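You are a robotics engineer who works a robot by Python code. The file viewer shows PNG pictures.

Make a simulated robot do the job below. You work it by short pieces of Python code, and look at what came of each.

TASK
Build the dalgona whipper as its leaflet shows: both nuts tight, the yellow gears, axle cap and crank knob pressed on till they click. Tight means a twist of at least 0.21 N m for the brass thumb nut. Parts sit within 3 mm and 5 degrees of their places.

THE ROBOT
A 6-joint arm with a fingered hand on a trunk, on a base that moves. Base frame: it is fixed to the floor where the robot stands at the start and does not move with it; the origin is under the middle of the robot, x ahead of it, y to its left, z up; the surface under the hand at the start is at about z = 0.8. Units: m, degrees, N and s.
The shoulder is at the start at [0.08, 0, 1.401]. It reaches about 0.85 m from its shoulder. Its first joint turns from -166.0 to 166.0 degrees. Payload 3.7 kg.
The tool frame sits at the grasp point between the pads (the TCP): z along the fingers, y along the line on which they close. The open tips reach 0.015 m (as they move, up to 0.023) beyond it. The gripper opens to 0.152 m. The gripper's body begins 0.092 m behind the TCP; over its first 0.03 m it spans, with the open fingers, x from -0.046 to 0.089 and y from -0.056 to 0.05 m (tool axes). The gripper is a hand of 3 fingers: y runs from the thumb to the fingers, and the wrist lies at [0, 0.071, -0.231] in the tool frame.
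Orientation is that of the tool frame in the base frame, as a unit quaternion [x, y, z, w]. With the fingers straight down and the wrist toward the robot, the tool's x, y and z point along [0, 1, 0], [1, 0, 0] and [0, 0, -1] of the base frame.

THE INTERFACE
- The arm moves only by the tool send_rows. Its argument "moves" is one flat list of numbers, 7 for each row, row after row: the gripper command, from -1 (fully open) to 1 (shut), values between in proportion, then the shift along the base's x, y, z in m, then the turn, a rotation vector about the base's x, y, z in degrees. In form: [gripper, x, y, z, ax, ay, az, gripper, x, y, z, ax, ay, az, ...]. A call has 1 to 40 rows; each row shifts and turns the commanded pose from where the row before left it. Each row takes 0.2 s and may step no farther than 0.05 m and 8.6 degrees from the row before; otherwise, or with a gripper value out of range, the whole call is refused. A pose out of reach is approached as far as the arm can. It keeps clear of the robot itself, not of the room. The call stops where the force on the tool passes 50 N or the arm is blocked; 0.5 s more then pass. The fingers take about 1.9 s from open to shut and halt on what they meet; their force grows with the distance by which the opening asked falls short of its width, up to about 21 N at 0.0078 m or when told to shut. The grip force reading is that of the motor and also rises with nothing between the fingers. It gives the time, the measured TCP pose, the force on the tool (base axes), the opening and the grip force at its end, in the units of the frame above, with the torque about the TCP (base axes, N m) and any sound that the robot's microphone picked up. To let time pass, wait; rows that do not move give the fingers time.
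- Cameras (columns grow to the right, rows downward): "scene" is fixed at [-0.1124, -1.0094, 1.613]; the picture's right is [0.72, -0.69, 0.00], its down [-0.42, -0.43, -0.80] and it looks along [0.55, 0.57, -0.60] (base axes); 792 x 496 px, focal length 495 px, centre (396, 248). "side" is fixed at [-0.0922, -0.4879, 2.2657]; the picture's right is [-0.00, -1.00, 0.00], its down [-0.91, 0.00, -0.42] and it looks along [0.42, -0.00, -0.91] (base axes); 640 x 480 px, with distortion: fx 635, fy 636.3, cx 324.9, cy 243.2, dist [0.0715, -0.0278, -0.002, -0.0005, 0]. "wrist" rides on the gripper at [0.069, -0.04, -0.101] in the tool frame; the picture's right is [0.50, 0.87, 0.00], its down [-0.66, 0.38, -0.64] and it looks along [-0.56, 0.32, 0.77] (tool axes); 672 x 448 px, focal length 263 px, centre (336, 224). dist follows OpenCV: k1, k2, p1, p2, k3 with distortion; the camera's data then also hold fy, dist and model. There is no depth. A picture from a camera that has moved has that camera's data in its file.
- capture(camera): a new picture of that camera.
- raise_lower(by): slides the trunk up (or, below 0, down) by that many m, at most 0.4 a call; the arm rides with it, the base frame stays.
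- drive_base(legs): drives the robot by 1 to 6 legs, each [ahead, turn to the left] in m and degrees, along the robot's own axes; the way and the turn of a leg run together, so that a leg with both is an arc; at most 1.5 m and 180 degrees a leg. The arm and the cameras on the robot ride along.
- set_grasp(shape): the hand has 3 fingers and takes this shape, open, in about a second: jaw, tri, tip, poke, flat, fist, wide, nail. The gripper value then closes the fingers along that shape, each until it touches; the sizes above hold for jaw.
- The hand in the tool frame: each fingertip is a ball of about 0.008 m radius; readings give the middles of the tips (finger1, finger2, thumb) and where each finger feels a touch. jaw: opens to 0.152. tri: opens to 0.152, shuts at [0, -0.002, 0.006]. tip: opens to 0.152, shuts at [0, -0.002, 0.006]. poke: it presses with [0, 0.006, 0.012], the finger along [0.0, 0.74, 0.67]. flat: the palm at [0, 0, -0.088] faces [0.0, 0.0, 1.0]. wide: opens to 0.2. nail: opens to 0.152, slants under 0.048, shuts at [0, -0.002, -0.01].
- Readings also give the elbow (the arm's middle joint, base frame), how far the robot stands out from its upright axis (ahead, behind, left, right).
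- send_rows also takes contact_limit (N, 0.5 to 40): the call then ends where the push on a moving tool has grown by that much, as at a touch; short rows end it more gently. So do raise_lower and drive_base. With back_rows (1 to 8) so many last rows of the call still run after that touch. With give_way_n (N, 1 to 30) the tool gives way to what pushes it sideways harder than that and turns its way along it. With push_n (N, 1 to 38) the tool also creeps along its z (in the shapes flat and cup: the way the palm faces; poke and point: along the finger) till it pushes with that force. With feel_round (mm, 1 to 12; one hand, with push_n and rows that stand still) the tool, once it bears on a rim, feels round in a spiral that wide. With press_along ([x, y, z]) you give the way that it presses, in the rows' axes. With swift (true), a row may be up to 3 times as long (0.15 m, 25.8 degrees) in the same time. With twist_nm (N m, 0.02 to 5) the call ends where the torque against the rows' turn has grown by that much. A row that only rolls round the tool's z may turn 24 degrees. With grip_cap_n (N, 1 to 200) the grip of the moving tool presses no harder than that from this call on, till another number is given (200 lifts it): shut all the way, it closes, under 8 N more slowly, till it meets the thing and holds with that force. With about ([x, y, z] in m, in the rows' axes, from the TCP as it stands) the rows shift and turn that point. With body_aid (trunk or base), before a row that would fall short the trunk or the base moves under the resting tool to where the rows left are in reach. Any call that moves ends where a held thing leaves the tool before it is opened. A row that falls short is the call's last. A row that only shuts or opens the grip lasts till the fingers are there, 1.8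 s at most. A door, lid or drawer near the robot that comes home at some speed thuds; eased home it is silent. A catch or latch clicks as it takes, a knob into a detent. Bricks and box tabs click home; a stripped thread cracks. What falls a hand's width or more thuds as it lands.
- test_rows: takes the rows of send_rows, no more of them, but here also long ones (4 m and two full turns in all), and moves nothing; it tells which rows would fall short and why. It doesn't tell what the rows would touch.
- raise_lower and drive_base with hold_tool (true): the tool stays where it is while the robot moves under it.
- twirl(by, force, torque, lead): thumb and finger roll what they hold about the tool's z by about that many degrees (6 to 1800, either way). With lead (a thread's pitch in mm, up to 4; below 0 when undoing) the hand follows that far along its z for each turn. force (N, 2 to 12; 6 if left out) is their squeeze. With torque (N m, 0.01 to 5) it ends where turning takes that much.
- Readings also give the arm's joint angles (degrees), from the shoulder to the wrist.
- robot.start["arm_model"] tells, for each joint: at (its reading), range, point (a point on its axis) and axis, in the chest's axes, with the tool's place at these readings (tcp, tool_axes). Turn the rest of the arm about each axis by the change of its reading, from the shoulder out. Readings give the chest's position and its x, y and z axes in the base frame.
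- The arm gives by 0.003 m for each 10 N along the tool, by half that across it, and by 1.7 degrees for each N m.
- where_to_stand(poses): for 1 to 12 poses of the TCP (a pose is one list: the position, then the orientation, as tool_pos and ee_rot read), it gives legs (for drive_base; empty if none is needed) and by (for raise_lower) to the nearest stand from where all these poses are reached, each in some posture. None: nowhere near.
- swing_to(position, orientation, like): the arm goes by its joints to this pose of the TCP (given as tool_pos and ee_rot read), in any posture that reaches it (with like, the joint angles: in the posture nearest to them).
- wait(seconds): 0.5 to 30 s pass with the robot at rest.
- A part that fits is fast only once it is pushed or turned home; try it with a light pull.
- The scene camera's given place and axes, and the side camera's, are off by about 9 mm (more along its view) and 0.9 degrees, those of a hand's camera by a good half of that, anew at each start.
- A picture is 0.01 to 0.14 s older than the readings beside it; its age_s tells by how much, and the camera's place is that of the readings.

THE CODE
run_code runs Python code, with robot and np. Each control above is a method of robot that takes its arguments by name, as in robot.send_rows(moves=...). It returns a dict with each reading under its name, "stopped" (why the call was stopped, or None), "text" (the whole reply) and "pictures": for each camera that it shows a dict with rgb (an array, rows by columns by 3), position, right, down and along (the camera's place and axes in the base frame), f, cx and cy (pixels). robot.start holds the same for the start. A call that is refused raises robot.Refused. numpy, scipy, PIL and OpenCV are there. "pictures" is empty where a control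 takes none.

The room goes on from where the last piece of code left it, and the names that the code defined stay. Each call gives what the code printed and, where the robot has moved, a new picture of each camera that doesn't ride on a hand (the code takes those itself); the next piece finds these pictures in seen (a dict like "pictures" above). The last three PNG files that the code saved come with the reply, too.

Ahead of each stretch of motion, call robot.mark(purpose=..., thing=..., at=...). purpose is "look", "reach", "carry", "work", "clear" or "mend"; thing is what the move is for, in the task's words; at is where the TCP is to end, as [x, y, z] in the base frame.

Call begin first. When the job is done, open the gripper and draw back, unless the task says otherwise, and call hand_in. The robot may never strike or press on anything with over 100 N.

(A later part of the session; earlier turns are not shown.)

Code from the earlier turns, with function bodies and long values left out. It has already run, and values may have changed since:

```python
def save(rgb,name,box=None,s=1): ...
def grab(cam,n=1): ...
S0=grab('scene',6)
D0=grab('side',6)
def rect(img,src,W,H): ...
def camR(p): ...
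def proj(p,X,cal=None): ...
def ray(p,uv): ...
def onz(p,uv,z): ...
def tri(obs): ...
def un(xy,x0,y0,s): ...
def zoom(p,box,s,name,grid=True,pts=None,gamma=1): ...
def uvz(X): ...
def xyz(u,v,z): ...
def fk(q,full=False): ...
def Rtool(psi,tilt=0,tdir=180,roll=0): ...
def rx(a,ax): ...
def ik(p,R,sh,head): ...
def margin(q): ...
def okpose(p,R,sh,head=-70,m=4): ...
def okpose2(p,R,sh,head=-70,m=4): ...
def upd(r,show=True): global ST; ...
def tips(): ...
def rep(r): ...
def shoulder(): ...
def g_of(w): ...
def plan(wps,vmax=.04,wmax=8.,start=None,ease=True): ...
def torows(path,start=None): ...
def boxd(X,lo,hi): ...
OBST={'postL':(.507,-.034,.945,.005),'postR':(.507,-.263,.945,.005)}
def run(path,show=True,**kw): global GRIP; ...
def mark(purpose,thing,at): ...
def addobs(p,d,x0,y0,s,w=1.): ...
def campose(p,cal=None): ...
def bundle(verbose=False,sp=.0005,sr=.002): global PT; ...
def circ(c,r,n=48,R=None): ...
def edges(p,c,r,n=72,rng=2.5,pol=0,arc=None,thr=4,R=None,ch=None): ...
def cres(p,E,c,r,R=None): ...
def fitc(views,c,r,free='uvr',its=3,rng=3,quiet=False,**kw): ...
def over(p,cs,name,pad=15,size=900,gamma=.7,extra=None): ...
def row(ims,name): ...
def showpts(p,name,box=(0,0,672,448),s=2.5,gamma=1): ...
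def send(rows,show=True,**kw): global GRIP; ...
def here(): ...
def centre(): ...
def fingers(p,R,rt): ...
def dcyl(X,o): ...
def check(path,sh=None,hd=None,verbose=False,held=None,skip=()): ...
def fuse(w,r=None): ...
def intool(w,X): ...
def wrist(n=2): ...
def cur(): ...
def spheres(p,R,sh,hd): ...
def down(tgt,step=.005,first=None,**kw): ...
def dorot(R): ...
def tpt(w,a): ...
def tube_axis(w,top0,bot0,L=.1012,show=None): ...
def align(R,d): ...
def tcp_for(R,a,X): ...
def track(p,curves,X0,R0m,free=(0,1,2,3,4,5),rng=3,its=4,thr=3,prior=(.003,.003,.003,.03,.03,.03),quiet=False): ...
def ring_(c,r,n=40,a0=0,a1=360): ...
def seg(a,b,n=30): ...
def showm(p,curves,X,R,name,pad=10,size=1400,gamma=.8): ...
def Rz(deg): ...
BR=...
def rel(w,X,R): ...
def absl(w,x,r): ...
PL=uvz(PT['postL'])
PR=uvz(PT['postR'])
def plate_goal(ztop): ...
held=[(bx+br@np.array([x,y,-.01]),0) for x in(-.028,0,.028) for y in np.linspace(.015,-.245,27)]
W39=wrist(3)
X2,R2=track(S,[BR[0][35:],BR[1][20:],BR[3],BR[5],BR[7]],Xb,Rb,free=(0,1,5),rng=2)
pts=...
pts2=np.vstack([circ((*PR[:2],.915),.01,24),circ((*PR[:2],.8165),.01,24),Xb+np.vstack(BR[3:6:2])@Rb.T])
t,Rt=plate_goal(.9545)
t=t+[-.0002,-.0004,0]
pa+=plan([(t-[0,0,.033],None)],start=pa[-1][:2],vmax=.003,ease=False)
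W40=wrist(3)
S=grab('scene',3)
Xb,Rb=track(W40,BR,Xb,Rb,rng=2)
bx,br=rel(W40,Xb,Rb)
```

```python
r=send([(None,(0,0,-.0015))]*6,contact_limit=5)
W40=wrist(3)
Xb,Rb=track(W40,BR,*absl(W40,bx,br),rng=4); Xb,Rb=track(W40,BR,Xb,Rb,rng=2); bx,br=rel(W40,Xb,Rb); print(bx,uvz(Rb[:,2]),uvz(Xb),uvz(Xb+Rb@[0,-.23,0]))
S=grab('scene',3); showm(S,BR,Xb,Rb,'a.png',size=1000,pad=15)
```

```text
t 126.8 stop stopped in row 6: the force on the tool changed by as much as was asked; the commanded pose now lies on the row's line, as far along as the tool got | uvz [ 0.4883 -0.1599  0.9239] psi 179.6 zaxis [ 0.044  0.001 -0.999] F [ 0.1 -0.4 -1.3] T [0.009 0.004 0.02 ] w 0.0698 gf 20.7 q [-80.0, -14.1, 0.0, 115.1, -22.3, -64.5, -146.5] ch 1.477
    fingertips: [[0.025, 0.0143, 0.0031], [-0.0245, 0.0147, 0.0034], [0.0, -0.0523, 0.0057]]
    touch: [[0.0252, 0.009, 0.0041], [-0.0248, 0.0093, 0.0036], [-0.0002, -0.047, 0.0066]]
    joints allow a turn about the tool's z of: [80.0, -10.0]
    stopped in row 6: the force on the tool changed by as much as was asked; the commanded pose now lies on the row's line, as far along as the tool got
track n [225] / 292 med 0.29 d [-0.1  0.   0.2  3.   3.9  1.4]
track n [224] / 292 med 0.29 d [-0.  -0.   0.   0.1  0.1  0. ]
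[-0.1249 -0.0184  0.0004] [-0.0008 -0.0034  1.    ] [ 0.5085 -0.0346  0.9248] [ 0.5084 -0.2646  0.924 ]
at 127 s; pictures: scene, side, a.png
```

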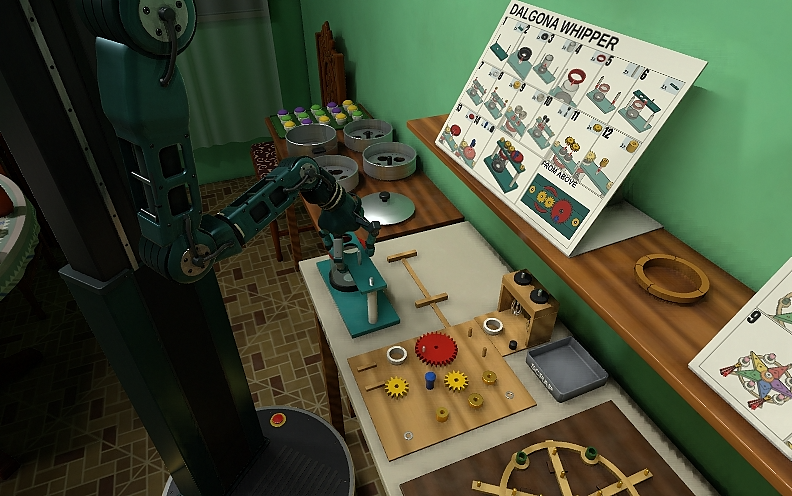

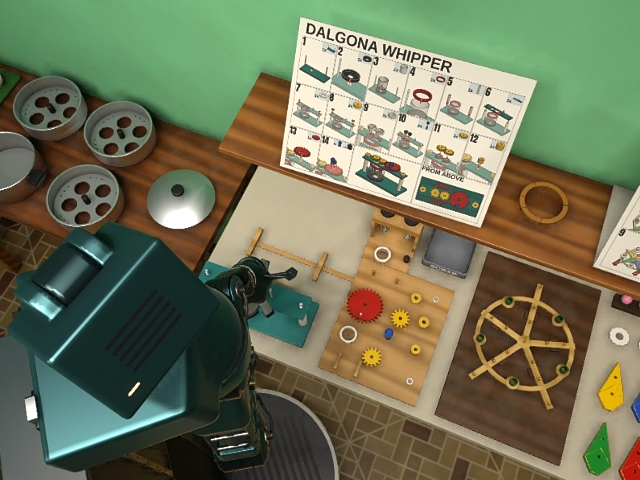

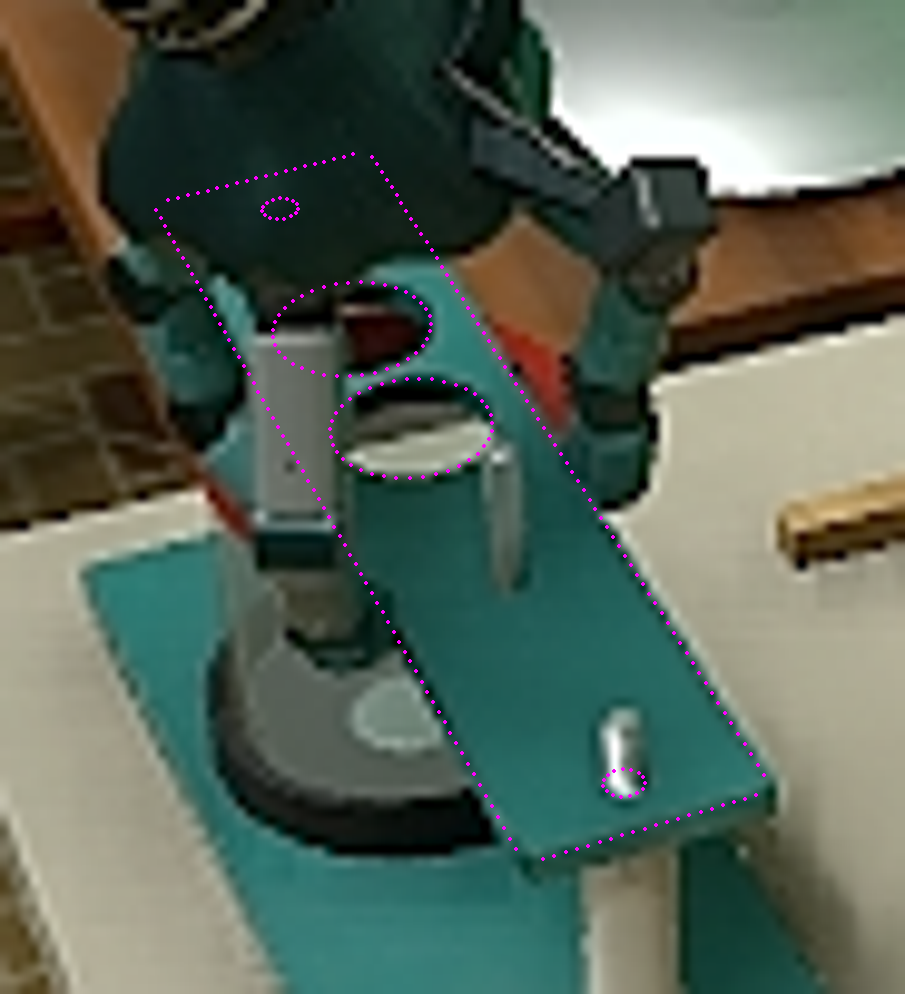

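```python
mark('clear','bridge plate',(.495,-.17,.99))
g=g_of(.098)
send([(g,(0,0,.0012)),(g,(0,0,.0015)),(g,(0,0,.0012)),(g,(0,0,.001)),(g,(0,0,.008)),(g,(0,0,.02)),(g,(.003,-.004,.022)),(g,(.005,-.01,.012))])
W41=wrist(3); S=grab('scene',3)
Xb,Rb=track(W41,BR,Xb,Rb,rng=4); print(uvz(Rb[:,2]),uvz(Xb),uvz(Xb+Rb@[0,-.23,0]))
showpts(W41,'a.png',gamma=.8)
D=grab('side',4)
for k in('w1','w2'):
    t=uvz(PT[k]); c=fitc([D0,D,S0],(t[0],t[1],.810),.008,free='uvr',pol=0,rng=2)
```

```text
t 128.8 stop None | uvz [ 0.4973 -0.1731  0.9899] psi 179.6 zaxis [ 0.041 -0.007 -0.999] F [ 0.3 -0.5  0.5] T [-0.019 -0.007 -0.04 ] w 0.1 gf 0.0 q [-76.0, -11.8, 0.0, 127.8, -18.1, -77.4, -156.0] ch 1.477
    fingertips: [[0.0501, 0.0288, 0.0056], [-0.0504, 0.0292, 0.0066], [0.0002, -0.0569, 0.006]]
    joints allow a turn about the tool's z of: [60.0, -10.0]
track n [246] / 292 med 0.21 d [ 1.6 -0.2  0.   2.6  2.1 -1.4]
[ 0.002  -0.0051  1.    ] [ 0.5101 -0.0342  0.9249] [ 0.5096 -0.2642  0.9237]
fit [ 0.676  -0.5452  0.81    0.0078] n [72, 72, 50] med res 0.33
fit [ 0.4619 -0.5461  0.81    0.006 ] n [72, 72, 57] med res 0.32
at 129 s; pictures: scene, side, a.png
```

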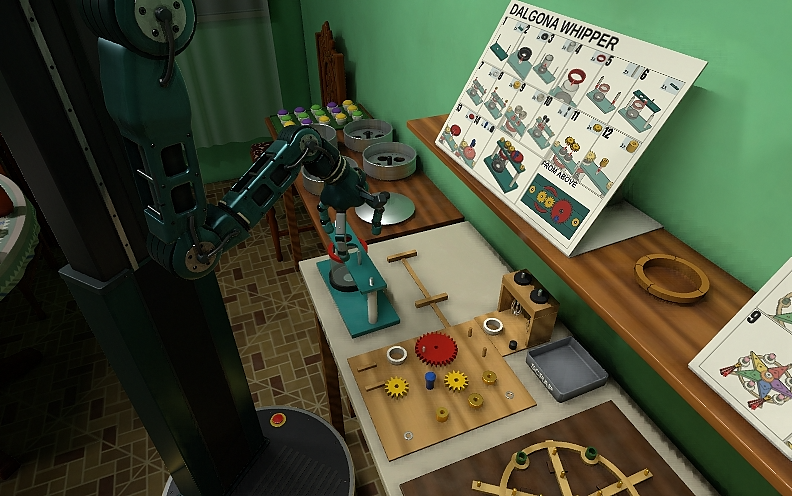

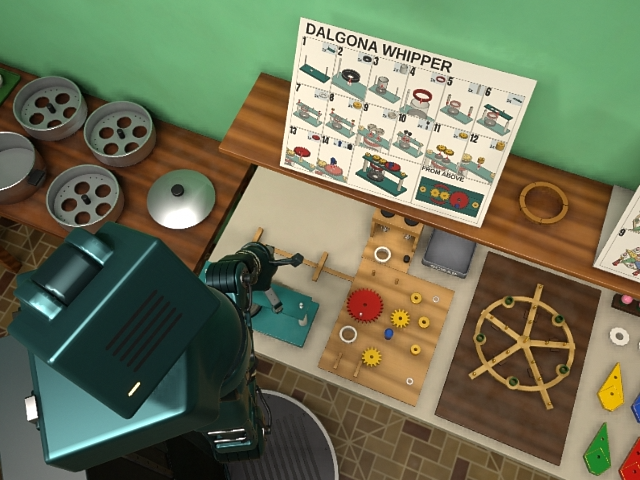

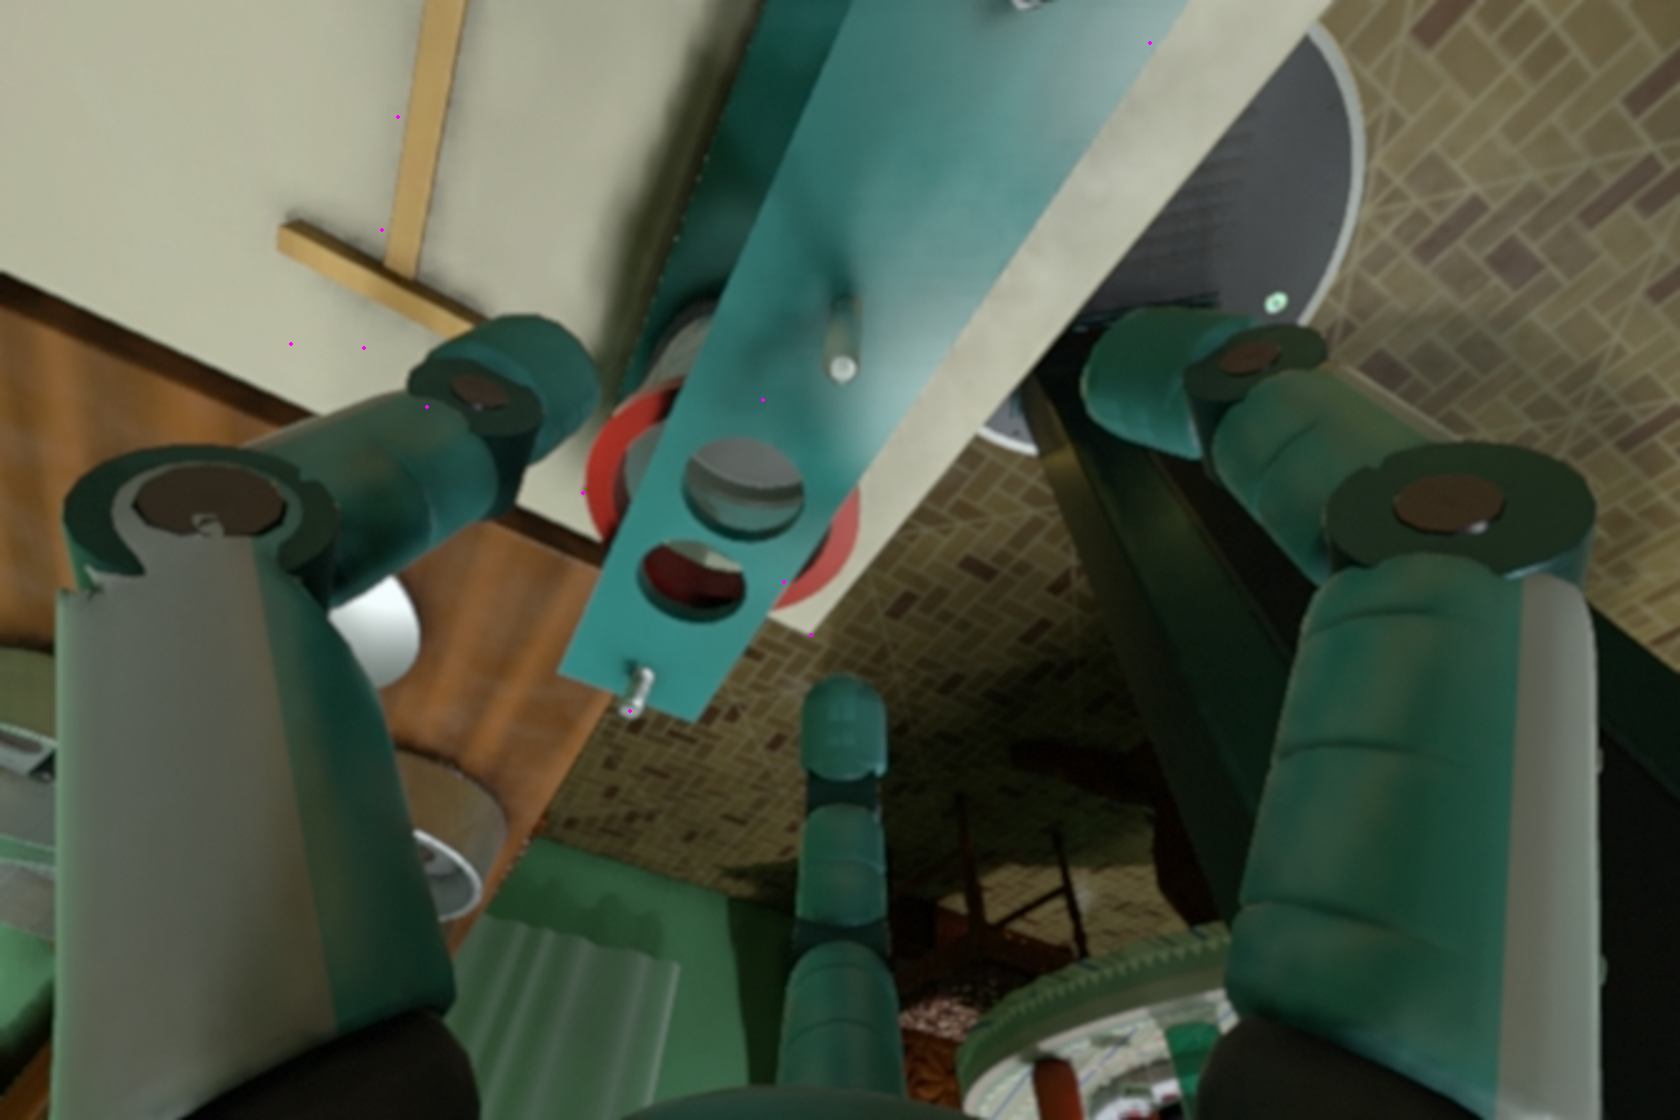

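```python
OBST['plate']=((.481,-.28,.915),(.537,-.02,.925)); OBST['axle']=(.5088,-.1932,.9625,.004)
sh,hd=shoulder()
KP={'w1':(.677,-.545,.815),'w2':(.465,-.544,.815),'nut1':(.66,-.499,.82),'nut2':(.608,-.534,.82),'bush1':(.517,-.376,.82),'bush2':(.741,-.387,.82),'cap':(.752,-.446,.82),'yA':(.598,-.479,.82),'yB':(.486,-.445,.82),'red':(.601,-.389,.82),'spacer':(.537,-.534,.825),'knob':(.548,-.464,.835),
'pL':(.509,-.035,.935),'pLhi':(.509,-.035,.975),'pR':(.509,-.265,.935),'pRhi':(.509,-.265,.975),'H1':(.509,-.089,.94),'H1hi':(.509,-.089,.985),'ax':(.509,-.193,.945),'axhi':(.509,-.193,1.01)}
for z in (1.37,1.39,1.41):
    print('trunk',z,' psi 60..200')
    for k,v in KP.items():
        s=''
        for psi in range(60,201,10):
            r=ik(xyz(*v),Rtool(psi),np.r_[sh[:2],z],hd)
            if not r: s+='  . '; continue
            q=r[0][0]; m=margin(q); e=uvz(r[1])
            s+=(' %3d'%psi if m>3 and (e[2]>1.0 or e[0]<.39) else '  _ ')
        print('%7s'%k,s)
```

```text
trunk 1.37  psi 60..200
     w1   .   .   _   90 100 110 120 130 140  _  160 170 180 190 200
     w2   60  70  80  90 100 110 120  _  140 150 160 170 180 190 200
   nut1   60  70  80  90 100 110 120 130 140  _  160 170 180 190 200
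   nut2   60  70  80  90 100 110 120 130  _   _  160 170 180 190 200
  bush1   _   70  80  90 100 110 120 130 140 150  _  170 180 190 200
  bush2   .   .   .   .  100 110 120 130 140 150  _   _  180 190 200
    cap   .   .   .   .   .   .  120 130 140 150  _  170 180 190 200
     yA   60  70  80  90 100 110 120 130 140  _  160 170 180 190 200
     yB   60  70  80  90 100 110 120 130  _   _  160 170 180 190 200
    red   60  70  80  90 100 110 120 130 140 150  _   _  180 190 200
 spacer   60  70  80  90 100 110 120 130  _  150 160 170 180 190 200
   knob   60  70  80  90 100 110 120 130 140  _  160 170 180 190 200
     pL   _   _   _   _   _   _   _   _   _  150 160 170 180 190 200
   pLhi   _   _   _   _   _   _   _   _   _   _  160 170 180 190 200
     pR   _   _   _   _   _   _  120 130 140 150 160  _   _   _  200
   pRhi   _   _   _   _   _   _   _   _  140 150 160  _   _   _  200
     H1   _   _   _   _   _   _   _   _   _  150 160 170 180 190 200
   H1hi   _   _   _   _   _   _   _   _   _   _   _  170 180 190  _ 
     ax   _   _   _   _   _   _   _   _  140 150 160 170 180  _   _ 
   axhi   _   _   _   _   _   _   _   _   _   _   _   _   _   _   _ 
trunk 1.39  psi 60..200
     w1   .   .   .   _  100 110 120 130 140  _  160 170 180 190 200
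     w2   60  70  80  90 100 110 120  _  140 150 160 170 180 190 200
   nut1   _   70  80  90 100 110 120 130 140  _  160 170 180 190 200
   nut2   60  70  80  90 100 110 120 130  _   _  160 170 180 190 200
  bush1   60  70  80  90 100 110 120 130 140 150  _  170 180 190 200
  bush2   .   .   .   .   .  110 120 130 140 150 160  _  180 190 200
    cap   .   .   .   .   .   .   .   _  140 150  _  170 180 190  . 
     yA   60  70  80  90 100 110 120 130 140  _  160 170 180 190 200
     yB   60  70  80  90 100 110 120 130  _   _  160 170 180 190 200
    red   60  70  80  90 100 110 120 130 140 150  _  170 180 190 200
 spacer   60  70  80  90 100 110 120 130  _  150 160 170 180 190 200
   knob   60  70  80  90 100 110 120 130 140  _  160 170 180 190 200
     pL   _   _   _   _   _   _   _   _   _  150 160 170 180 190 200
   pLhi   _   _   _   _   _   _   _   _   _   _  160 170 180 190 200
     pR   _   _   _   _   _   _  120 130 140 150 160 170  _   _  200
   pRhi   _   _   _   _   _   _   _  130 140 150 160  _   _   _  200
     H1   _   _   _   _   _   _   _   _  140 150 160 170 180 190 200
   H1hi   _   _   _   _   _   _   _   _   _   _  160 170 180 190  _ 
     ax   _   _   _   _   _   _   _  130 140 150 160 170 180  _   _ 
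   axhi   _   _   _   _   _   _   _   _   _   _  160 170 180  _   _ 
trunk 1.41  psi 60..200
     w1   .   .   .   .   .  110 120 130 140  _  160 170 180  _   . 
     w2   60  70  80  90 100 110 120  _  140 150 160 170 180 190 200
   nut1   .   .   80  90 100 110 120 130 140  _  160 170 180 190 200
   nut2   60  70  80  90 100 110 120 130  _   _  160 170 180 190 200
  bush1   60  70  80  90 100 110 120 130 140 150  _  170 180 190 200
  bush2   .   .   .   .   .   .   _  130 140 150 160  _  180 190 200
    cap   .   .   .   .   .   .   .   .   .   .   _   _   .   .   . 
     yA   60  70  80  90 100 110 120 130 140  _  160 170 180 190 200
     yB   60  70  80  90 100 110 120 130  _   _  160 170 180 190 200
    red   60  70  80  90 100 110 120 130 140 150  _  170 180 190 200
 spacer   60  70  80  90 100 110 120 130  _  150 160 170 180 190 200
   knob   60  70  80  90 100 110 120 130 140  _  160 170 180 190 200
     pL   _   _   _   _   _   _   _   _  140 150 160 170 180 190 200
   pLhi   _   _   _   _   _   _   _   _   _  150 160 170 180 190 200
     pR   _   _   _   _   _  110 120 130 140 150 160 170  _  190 200
   pRhi   _   _   _   _   _   _  120 130 140 150 160  _   _   _  200
     H1   _   _   _   _   _   _   _   _  140 150 160 170 180 190 200
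   H1hi   _   _   _   _   _   _   _   _   _  150 160 170 180 190 200
     ax   _   _   _   _   _   _   _  130 140 150 160 170 180  _   _ 
   axhi   _   _   _   _   _   _   _   _   _  150 160 170 180  _   _
at 129 s; pictures: none, as the robot has not moved
```

```python
Wn=uvz(PT['w2'])
mark('reach','washer',(Wn[0],Wn[1],.815))
upd(robot.set_grasp(shape='nail')); GRIP=-1
pa=plan([((.485,-.33,.985),Rtool(150),g_of(.027)),((Wn[0],Wn[1],.932),Rtool(115))],vmax=.04)
check([(a,b,-1) for a,b,c in pa]); run(pa)
upd(robot.raise_lower(by=-.08))
W42=wrist(3); showpts(W42,'a.png')
```

```text
t 129.7 stop None | uvz [ 0.4974 -0.1728  0.9897] psi 179.6 zaxis [ 0.043 -0.008 -0.999] F [ 0.5 -0.2  0.6] T [-0.006 -0.013  0.04 ] w 0.1456 gf 0.1 q [-76.1, -11.7, 0.0, 127.7, -18.2, -77.4, -156.0] ch 1.477
    fingertips: [[0.0725, 0.042, 0.0067], [-0.0721, 0.0415, 0.0061], [0.0002, -0.0826, 0.0062]]
rows 11 min shelf,table,obst,margin [0.146 0.17  0.028 8.894] {} max dq [9. 3. 0. 6. 1. 3. 2.] end q [  -5.    0.    0.  103.  -14.  -66. -159.]
t 132.4 stop None | uvz [ 0.4659 -0.5434  0.9324] psi 115.0 zaxis [ 0.001  0.003 -1.   ] F [0.2 0.2 0.3] T [-0.012 -0.026  0.02 ] w 0.0295 gf 0.0 q [-4.7, 0.8, 0.0, 102.9, -13.5, -66.2, -159.0] ch 1.477
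    fingertips: [[0.0167, 0.0101, -0.0108], [-0.0167, 0.0096, -0.011], [0.0003, -0.0265, -0.0103]]
    joints allow a turn about the tool's z of: [90.0, -10.0]
t 134.0 stop None | uvz [ 0.4651 -0.5439  0.8531] psi 115.1 zaxis [-0.001  0.002 -1.   ] F [-0.4 -0.3 -0.4] T [-0.023  0.034  0.   ] w 0.0267 gf 0.1 q [-4.7, 0.7, 0.0, 103.0, -13.6, -66.1, -159.0] ch 1.396
    fingertips: [[0.0178, 0.0107, -0.0095], [-0.0183, 0.0113, -0.0096], [-0.0002, -0.0226, -0.0104]]
at 134 s; pictures: scene, side, a.png
```

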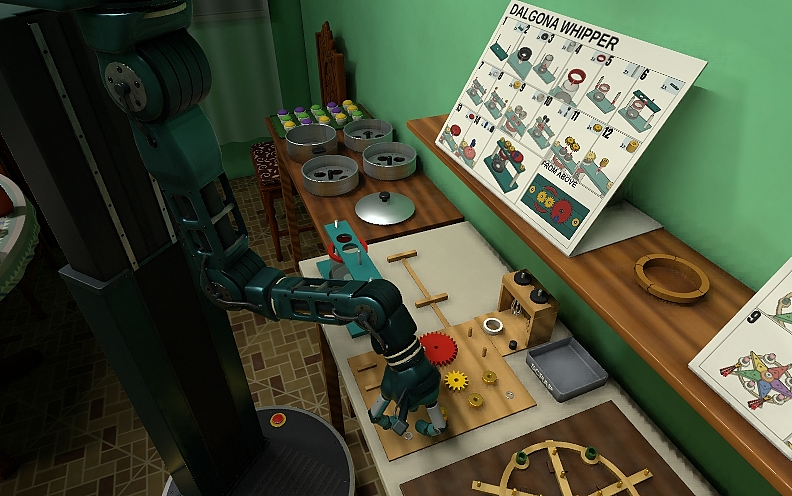

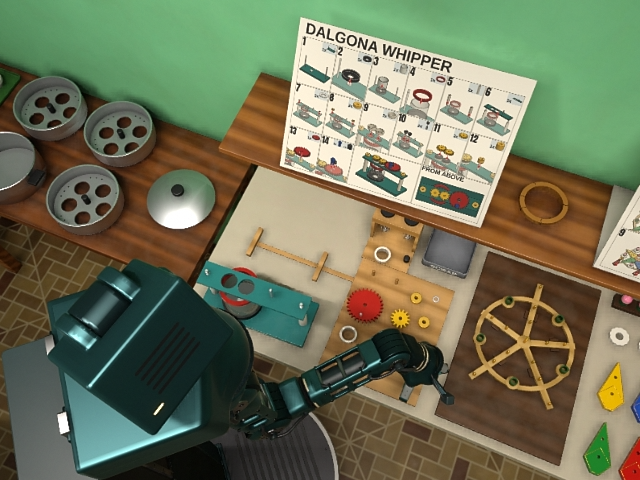

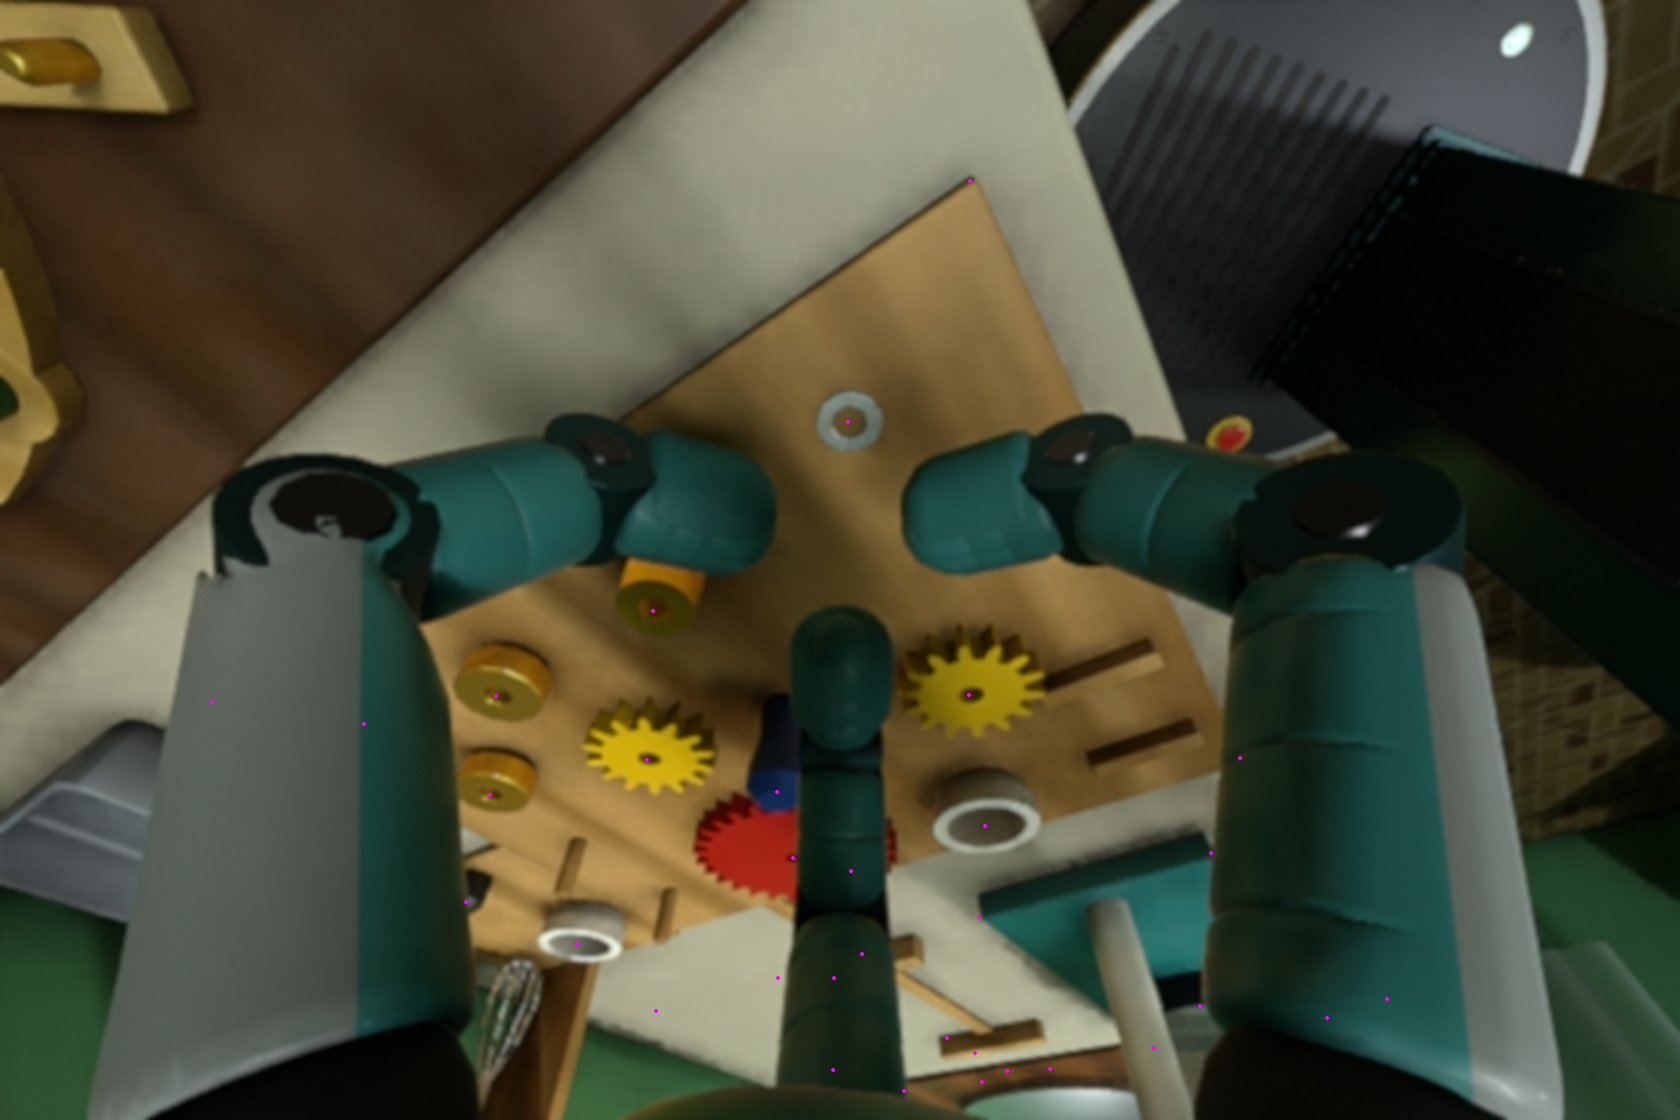

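```python
addobs(W42,{'w2':(850,421),'t2':(973,181),'spacer':(654,607),'nut2':(498,696),'nut1':(492,795),'yA':(650,758),'yB':(972,694),'bush1':(987,827),'bush2':(580,945)},0,0,2.5,.7)
c=fitc(W42,(Wn[0],Wn[1],.810),.008,free='uvr',pol=0,rng=3); c2=fitc(W42,c[:3],.0043,free='uvr',pol=0,rng=2,arc=('near',90))
over(W42,[c,c2],'a.png',size=500)
cc=centre()[0]; R=Rtool(115)
t=np.array(tcp_for(R,(cc[0],cc[1],0),(c[0],c[1],.8135))); print(t,cc)
run(plan([((t[0],t[1],.83),R),(t,None)],vmax=.012),contact_limit=3)
W43=wrist(3); c=fitc(W43,c[:3],c[3],free='uvr',pol=0,rng=4); print(intool(W43,c))
over(W43,[c],'b.png',pad=60)
```

```text
fit [ 0.4632 -0.5448  0.81    0.0078] n [72] med res 0.10
fit [ 0.4634 -0.5449  0.81    0.0042] n [36] med res 0.09
[ 0.4624 -0.5442  0.8135] [-0.0004 -0.001  -0.0098]
t 136.1 stop None | uvz [ 0.4623 -0.544   0.8134] psi 115.1 zaxis [-0.001  0.002 -1.   ] F [-0.5  0.7 -0.2] T [-0.009 -0.004  0.   ] w 0.0267 gf 0.0 q [-4.3, 0.1, 0.0, 95.1, -14.4, -57.8, -157.2] ch 1.396
    fingertips: [[0.0178, 0.0107, -0.0095], [-0.0183, 0.0113, -0.0096], [-0.0002, -0.0226, -0.0104]]
    joints allow a turn about the tool's z of: [110.0, -10.0]
fit [ 0.4633 -0.5457  0.81    0.0079] n [72] med res 0.20
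[ 0.     -0.0014  0.0029]
at 136 s; pictures: scene, side, a.png, b.png
```

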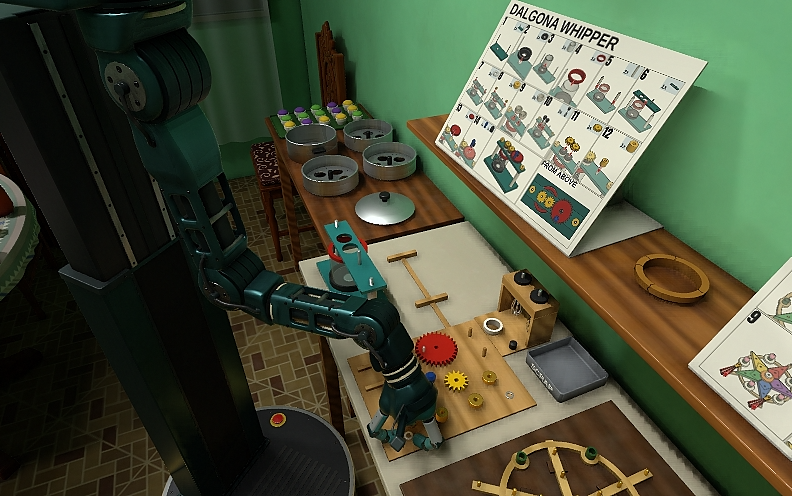

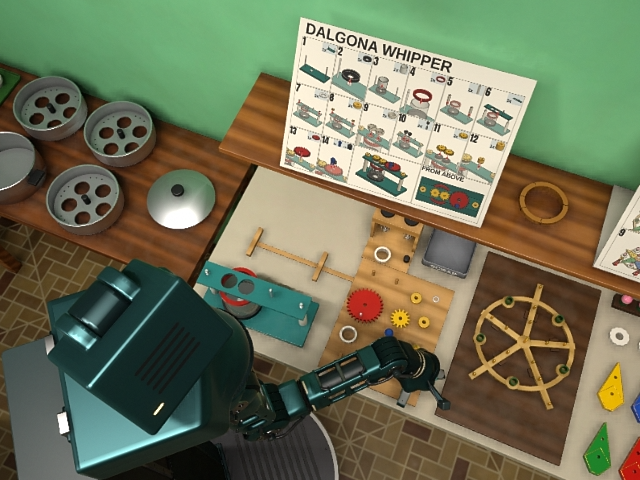

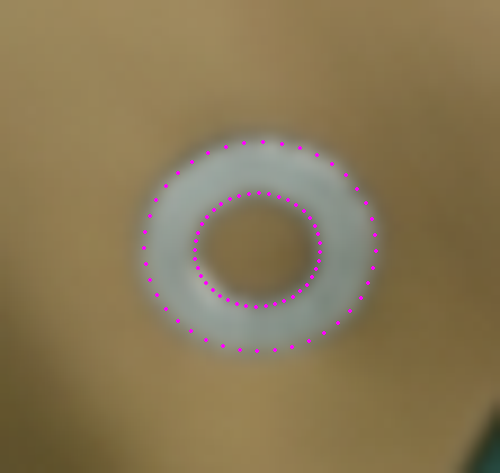

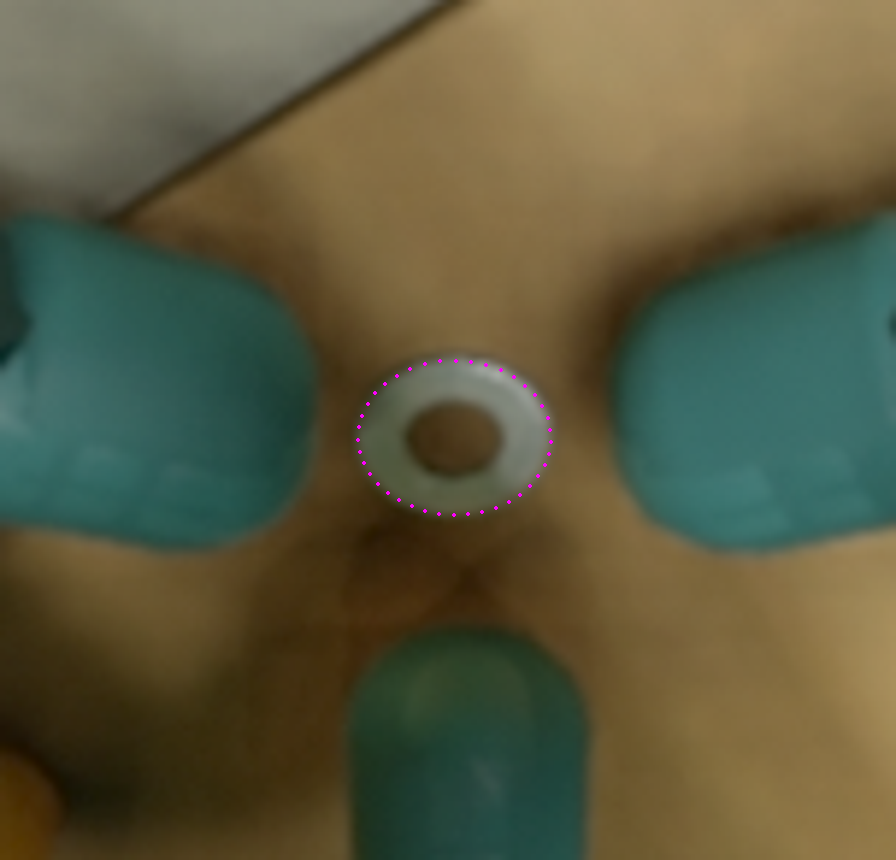

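```python
r=send([(None,(0,0,0))]*8,push_n=3)
print(uvz(tips()))
```

```text
t 137.9 stop None | uvz [ 0.4624 -0.5433  0.8053] psi 115.1 zaxis [-0.001  0.002 -1.   ] F [-0.8  0.7  3.2] T [ 0.006  0.013 -0.02 ] w 0.0267 gf 0.0 q [-4.3, 0.3, 0.0, 93.0, -14.8, -55.8, -156.5] ch 1.396
    mean force: [0.0, -0.18, 0.13]
    fingertips: [[0.0178, 0.0107, -0.0095], [-0.0183, 0.0113, -0.0096], [-0.0002, -0.0226, -0.0104]]
    touch: [[0.018, 0.0108, -0.0024], [-0.0192, 0.0111, -0.0019], [-0.0012, -0.022, -0.0018]]
    joints allow a turn about the tool's z of: [110.0, -10.0]
[[ 0.4418 -0.5411  0.8148]
 [ 0.4742 -0.5253  0.8149]
 [ 0.4722 -0.5637  0.8157]]
at 138 s; pictures: scene, side
```

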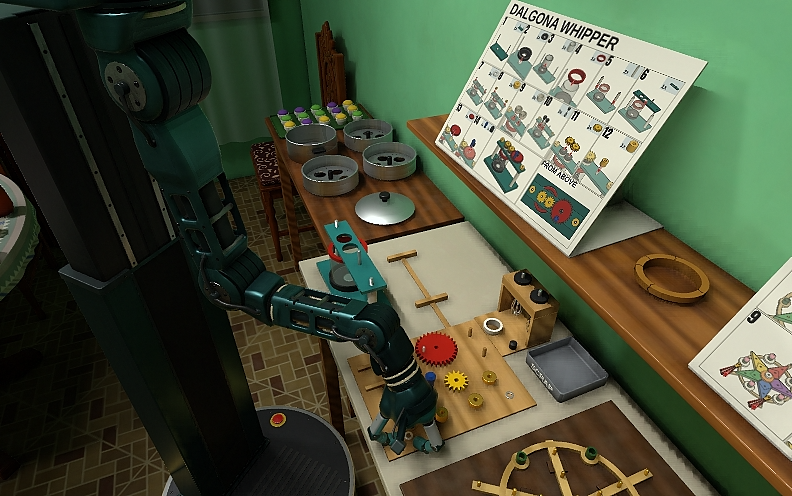

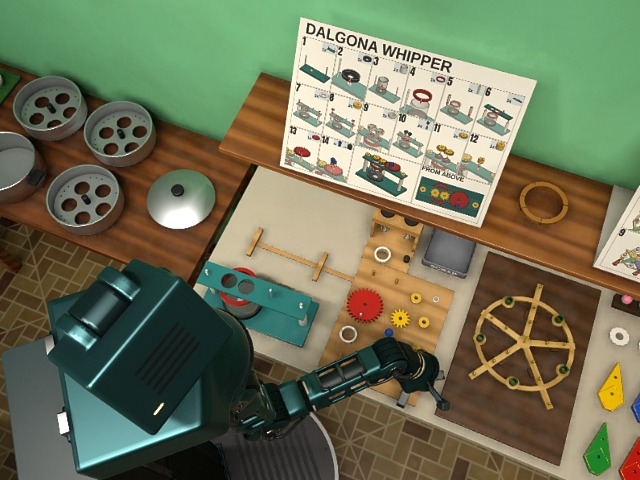

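```python
r=send([(1,(0,0,0))]*6,push_n=3,grip_cap_n=5)
W44=wrist(3); print(here(),centre())
zoom(W44,(270,160,400,280),8,'a.png',gamma=.6)
```

```text
t 139.9 stop None | uvz [ 0.4624 -0.5432  0.8054] psi 115.1 zaxis [-0.001  0.002 -1.   ] F [-0.2 -1.1  3.2] T [ 0.019  0.007 -0.04 ] w 0.0096 gf 4.6 q [-4.3, 0.3, 0.0, 93.0, -14.8, -55.9, -156.5] ch 1.396
    mean force: [-0.08, 0.0, 3.48]
    fingertips: [[0.0119, 0.0062, -0.0099], [-0.0112, 0.0064, -0.0096], [-0.0008, -0.0141, -0.0098]]
    touch: [[0.0079, 0.0022, -0.0018], [-0.0083, 0.0021, -0.0022], [0.0015, -0.0094, -0.0017]]
    joints allow a turn about the tool's z of: [110.0, -10.0]
[ 0.4628 -0.5444  0.8045] (array([ 0.0003, -0.0007, -0.0098]), np.float64(0.01348500096489443))
at 140 s; pictures: scene, side, a.png
```

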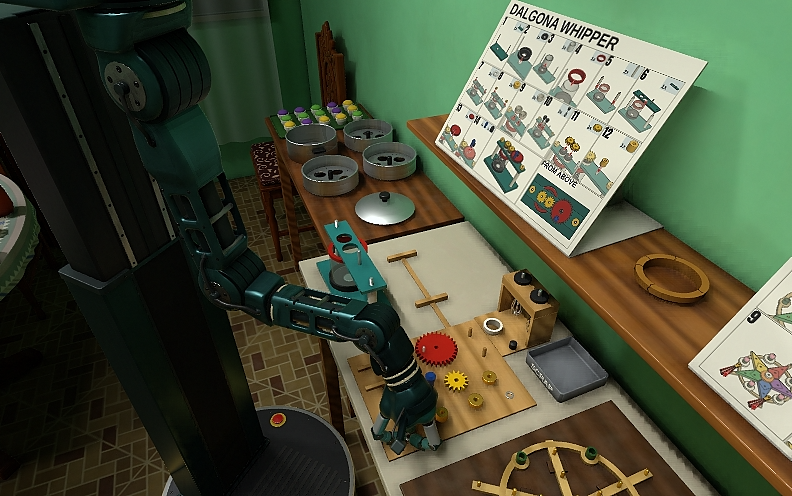

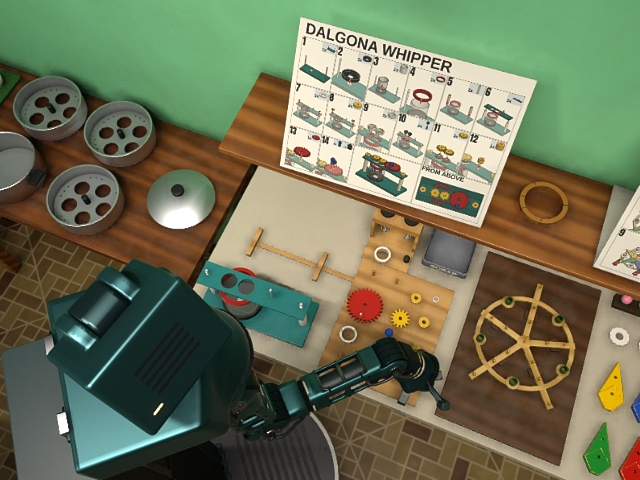

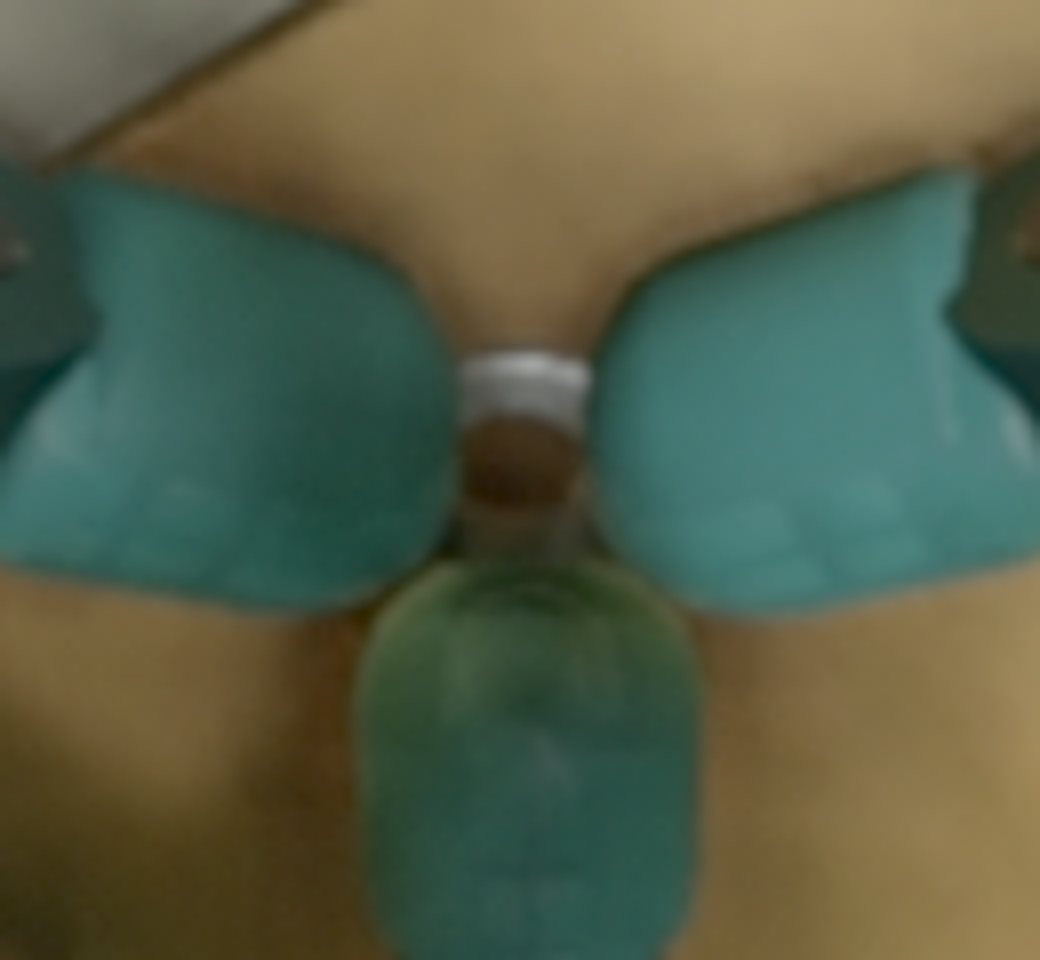

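```python
mark('carry','washer',(.5086,-.265,.93))
r=send([(1,(0,0,.004)),(1,(0,0,.008)),(1,(0,0,.008)),(1,(0,0,.008))])
W45=wrist(3); print(here(),centre())
zoom(W45,(270,150,400,280),8,'a.png',gamma=.6)
```

```text
t 141.1 stop None | uvz [ 0.4627 -0.5427  0.8318] psi 115.1 zaxis [-0.001  0.002 -1.   ] F [0.4 0.4 0.7] T [-0.03  -0.033  0.   ] w 0.0096 gf 5.1 q [-4.5, 0.0, 0.0, 99.4, -13.9, -61.8, -158.1] ch 1.396
    fingertips: [[0.0119, 0.0062, -0.0099], [-0.0112, 0.0064, -0.0096], [-0.0008, -0.0141, -0.0098]]
    touch: [[0.0071, 0.0022, -0.0017], [-0.0072, 0.0026, -0.0016], [0.0012, -0.0084, -0.0022]]
    joints allow a turn about the tool's z of: [100.0, -10.0]
[ 0.4635 -0.5429  0.832 ] (array([ 0.0003, -0.0007, -0.0098]), np.float64(0.01348500096489443))
at 141 s; pictures: scene, side, a.png
```

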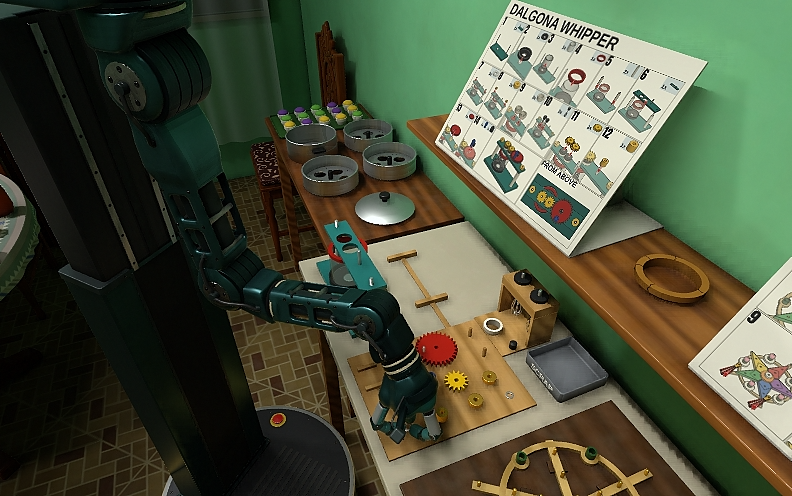

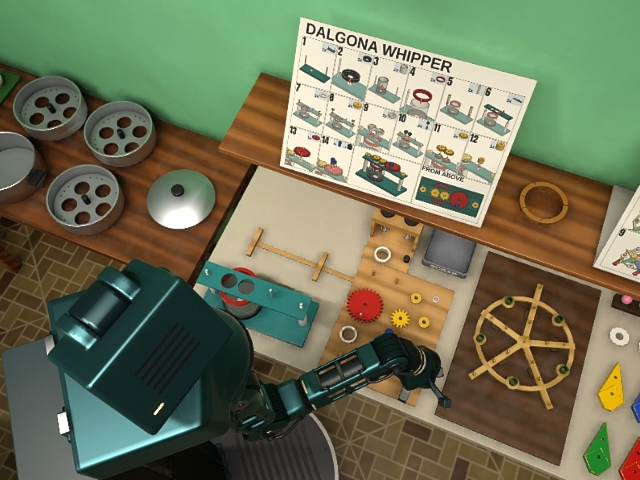

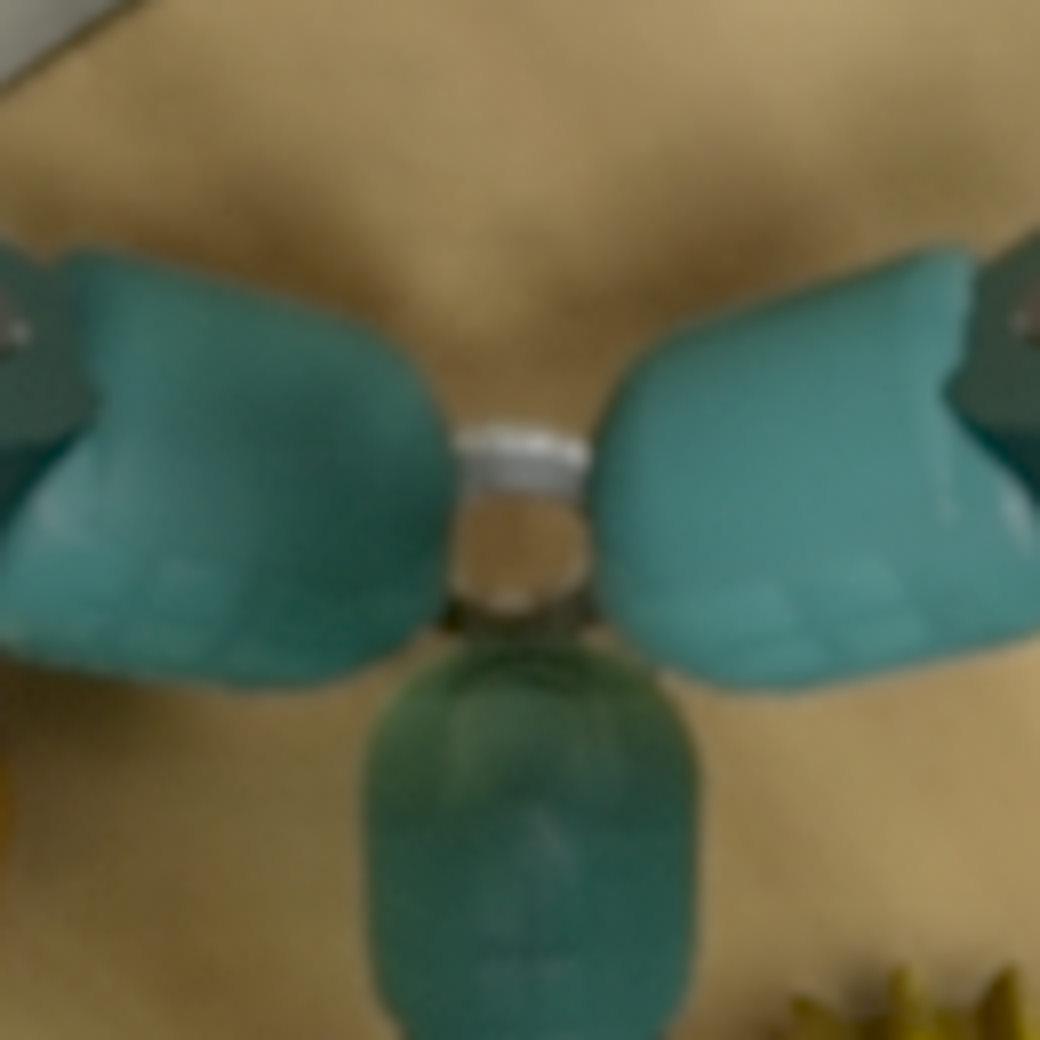

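```python
def fit_tool(w,a,r,free='uv',**kw):
    c=fitc(w,tpt(w,a),r,free=free,**kw); return intool(w,c),c
wa,c=fit_tool(W45,(0,-.001,-.0032),.0042,pol=0,rng=2.5); print(wa)
wb,c2=fit_tool(W45,(0,-.001,-.002),.008,pol=0,rng=2.5,arc=('near',30)); print(wb)
R=Rtool(145); t=np.array(tcp_for(R,wa,(PR[0],PR[1],.961)))
pa=plan([((.468,-.53,.875),None),((.49,-.39,.965),Rtool(130)),(t+[-.002,-.012,.018],R),(t+[0,0,.01],None)],vmax=.04)
pa+=plan([(t,None)],start=pa[-1][:2],vmax=.006)
check(pa); run(pa)
W46=wrist(3); print(here())
wa,c=fit_tool(W46,wa,.0042,pol=0,rng=2); print(wa)
row([over(W45,[fit_tool(W45,wa,.0042,quiet=True)[1],c2],None,size=700),over(W46,[c,(*PR,.004),(PR[0],PR[1],.9245,.004)],None,size=900)],'a.png')
```

```text
fit [ 0.4638 -0.5438  0.8352  0.0042] n [71] med res 0.41
[ 0.0001 -0.001  -0.0032]
fit [ 0.4645 -0.5445  0.834   0.008 ] n [11] med res 0.20
[-0.0003 -0.0019 -0.002 ]
rows 13 min shelf,table,obst,margin [0.141 0.089 0.003 9.532] {'postR': 0.003, 'plate': 0.018} max dq [9. 1. 0. 8. 3. 8. 3.] end q [ -61.   -5.    0.  134.  -28.  -97. -146.]
t 144.2 stop None | uvz [ 0.5064 -0.2651  0.9555] psi 144.9 zaxis [ 0.005 -0.004 -1.   ] F [ 1.   0.7 -0.7] T [-0.019 -0.007  0.01 ] w 0.0096 gf 5.1 q [-60.6, -5.8, 0.0, 133.8, -27.7, -96.4, -145.3] ch 1.396
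    fingertips: [[0.0119, 0.0062, -0.0099], [-0.0112, 0.0064, -0.0096], [-0.0008, -0.0141, -0.0098]]
    touch: [[0.0068, 0.0017, -0.0022], [-0.0073, 0.002, -0.0021], [0.001, -0.009, -0.0021]]
    joints allow a turn about the tool's z of: [30.0, -20.0]
[ 0.5069 -0.265   0.9556]
fit [ 0.5078 -0.2658  0.9588  0.0042] n [61] med res 0.19
[ 0.0001 -0.0012 -0.0032]
at 144 s; pictures: scene, side, a.png
```

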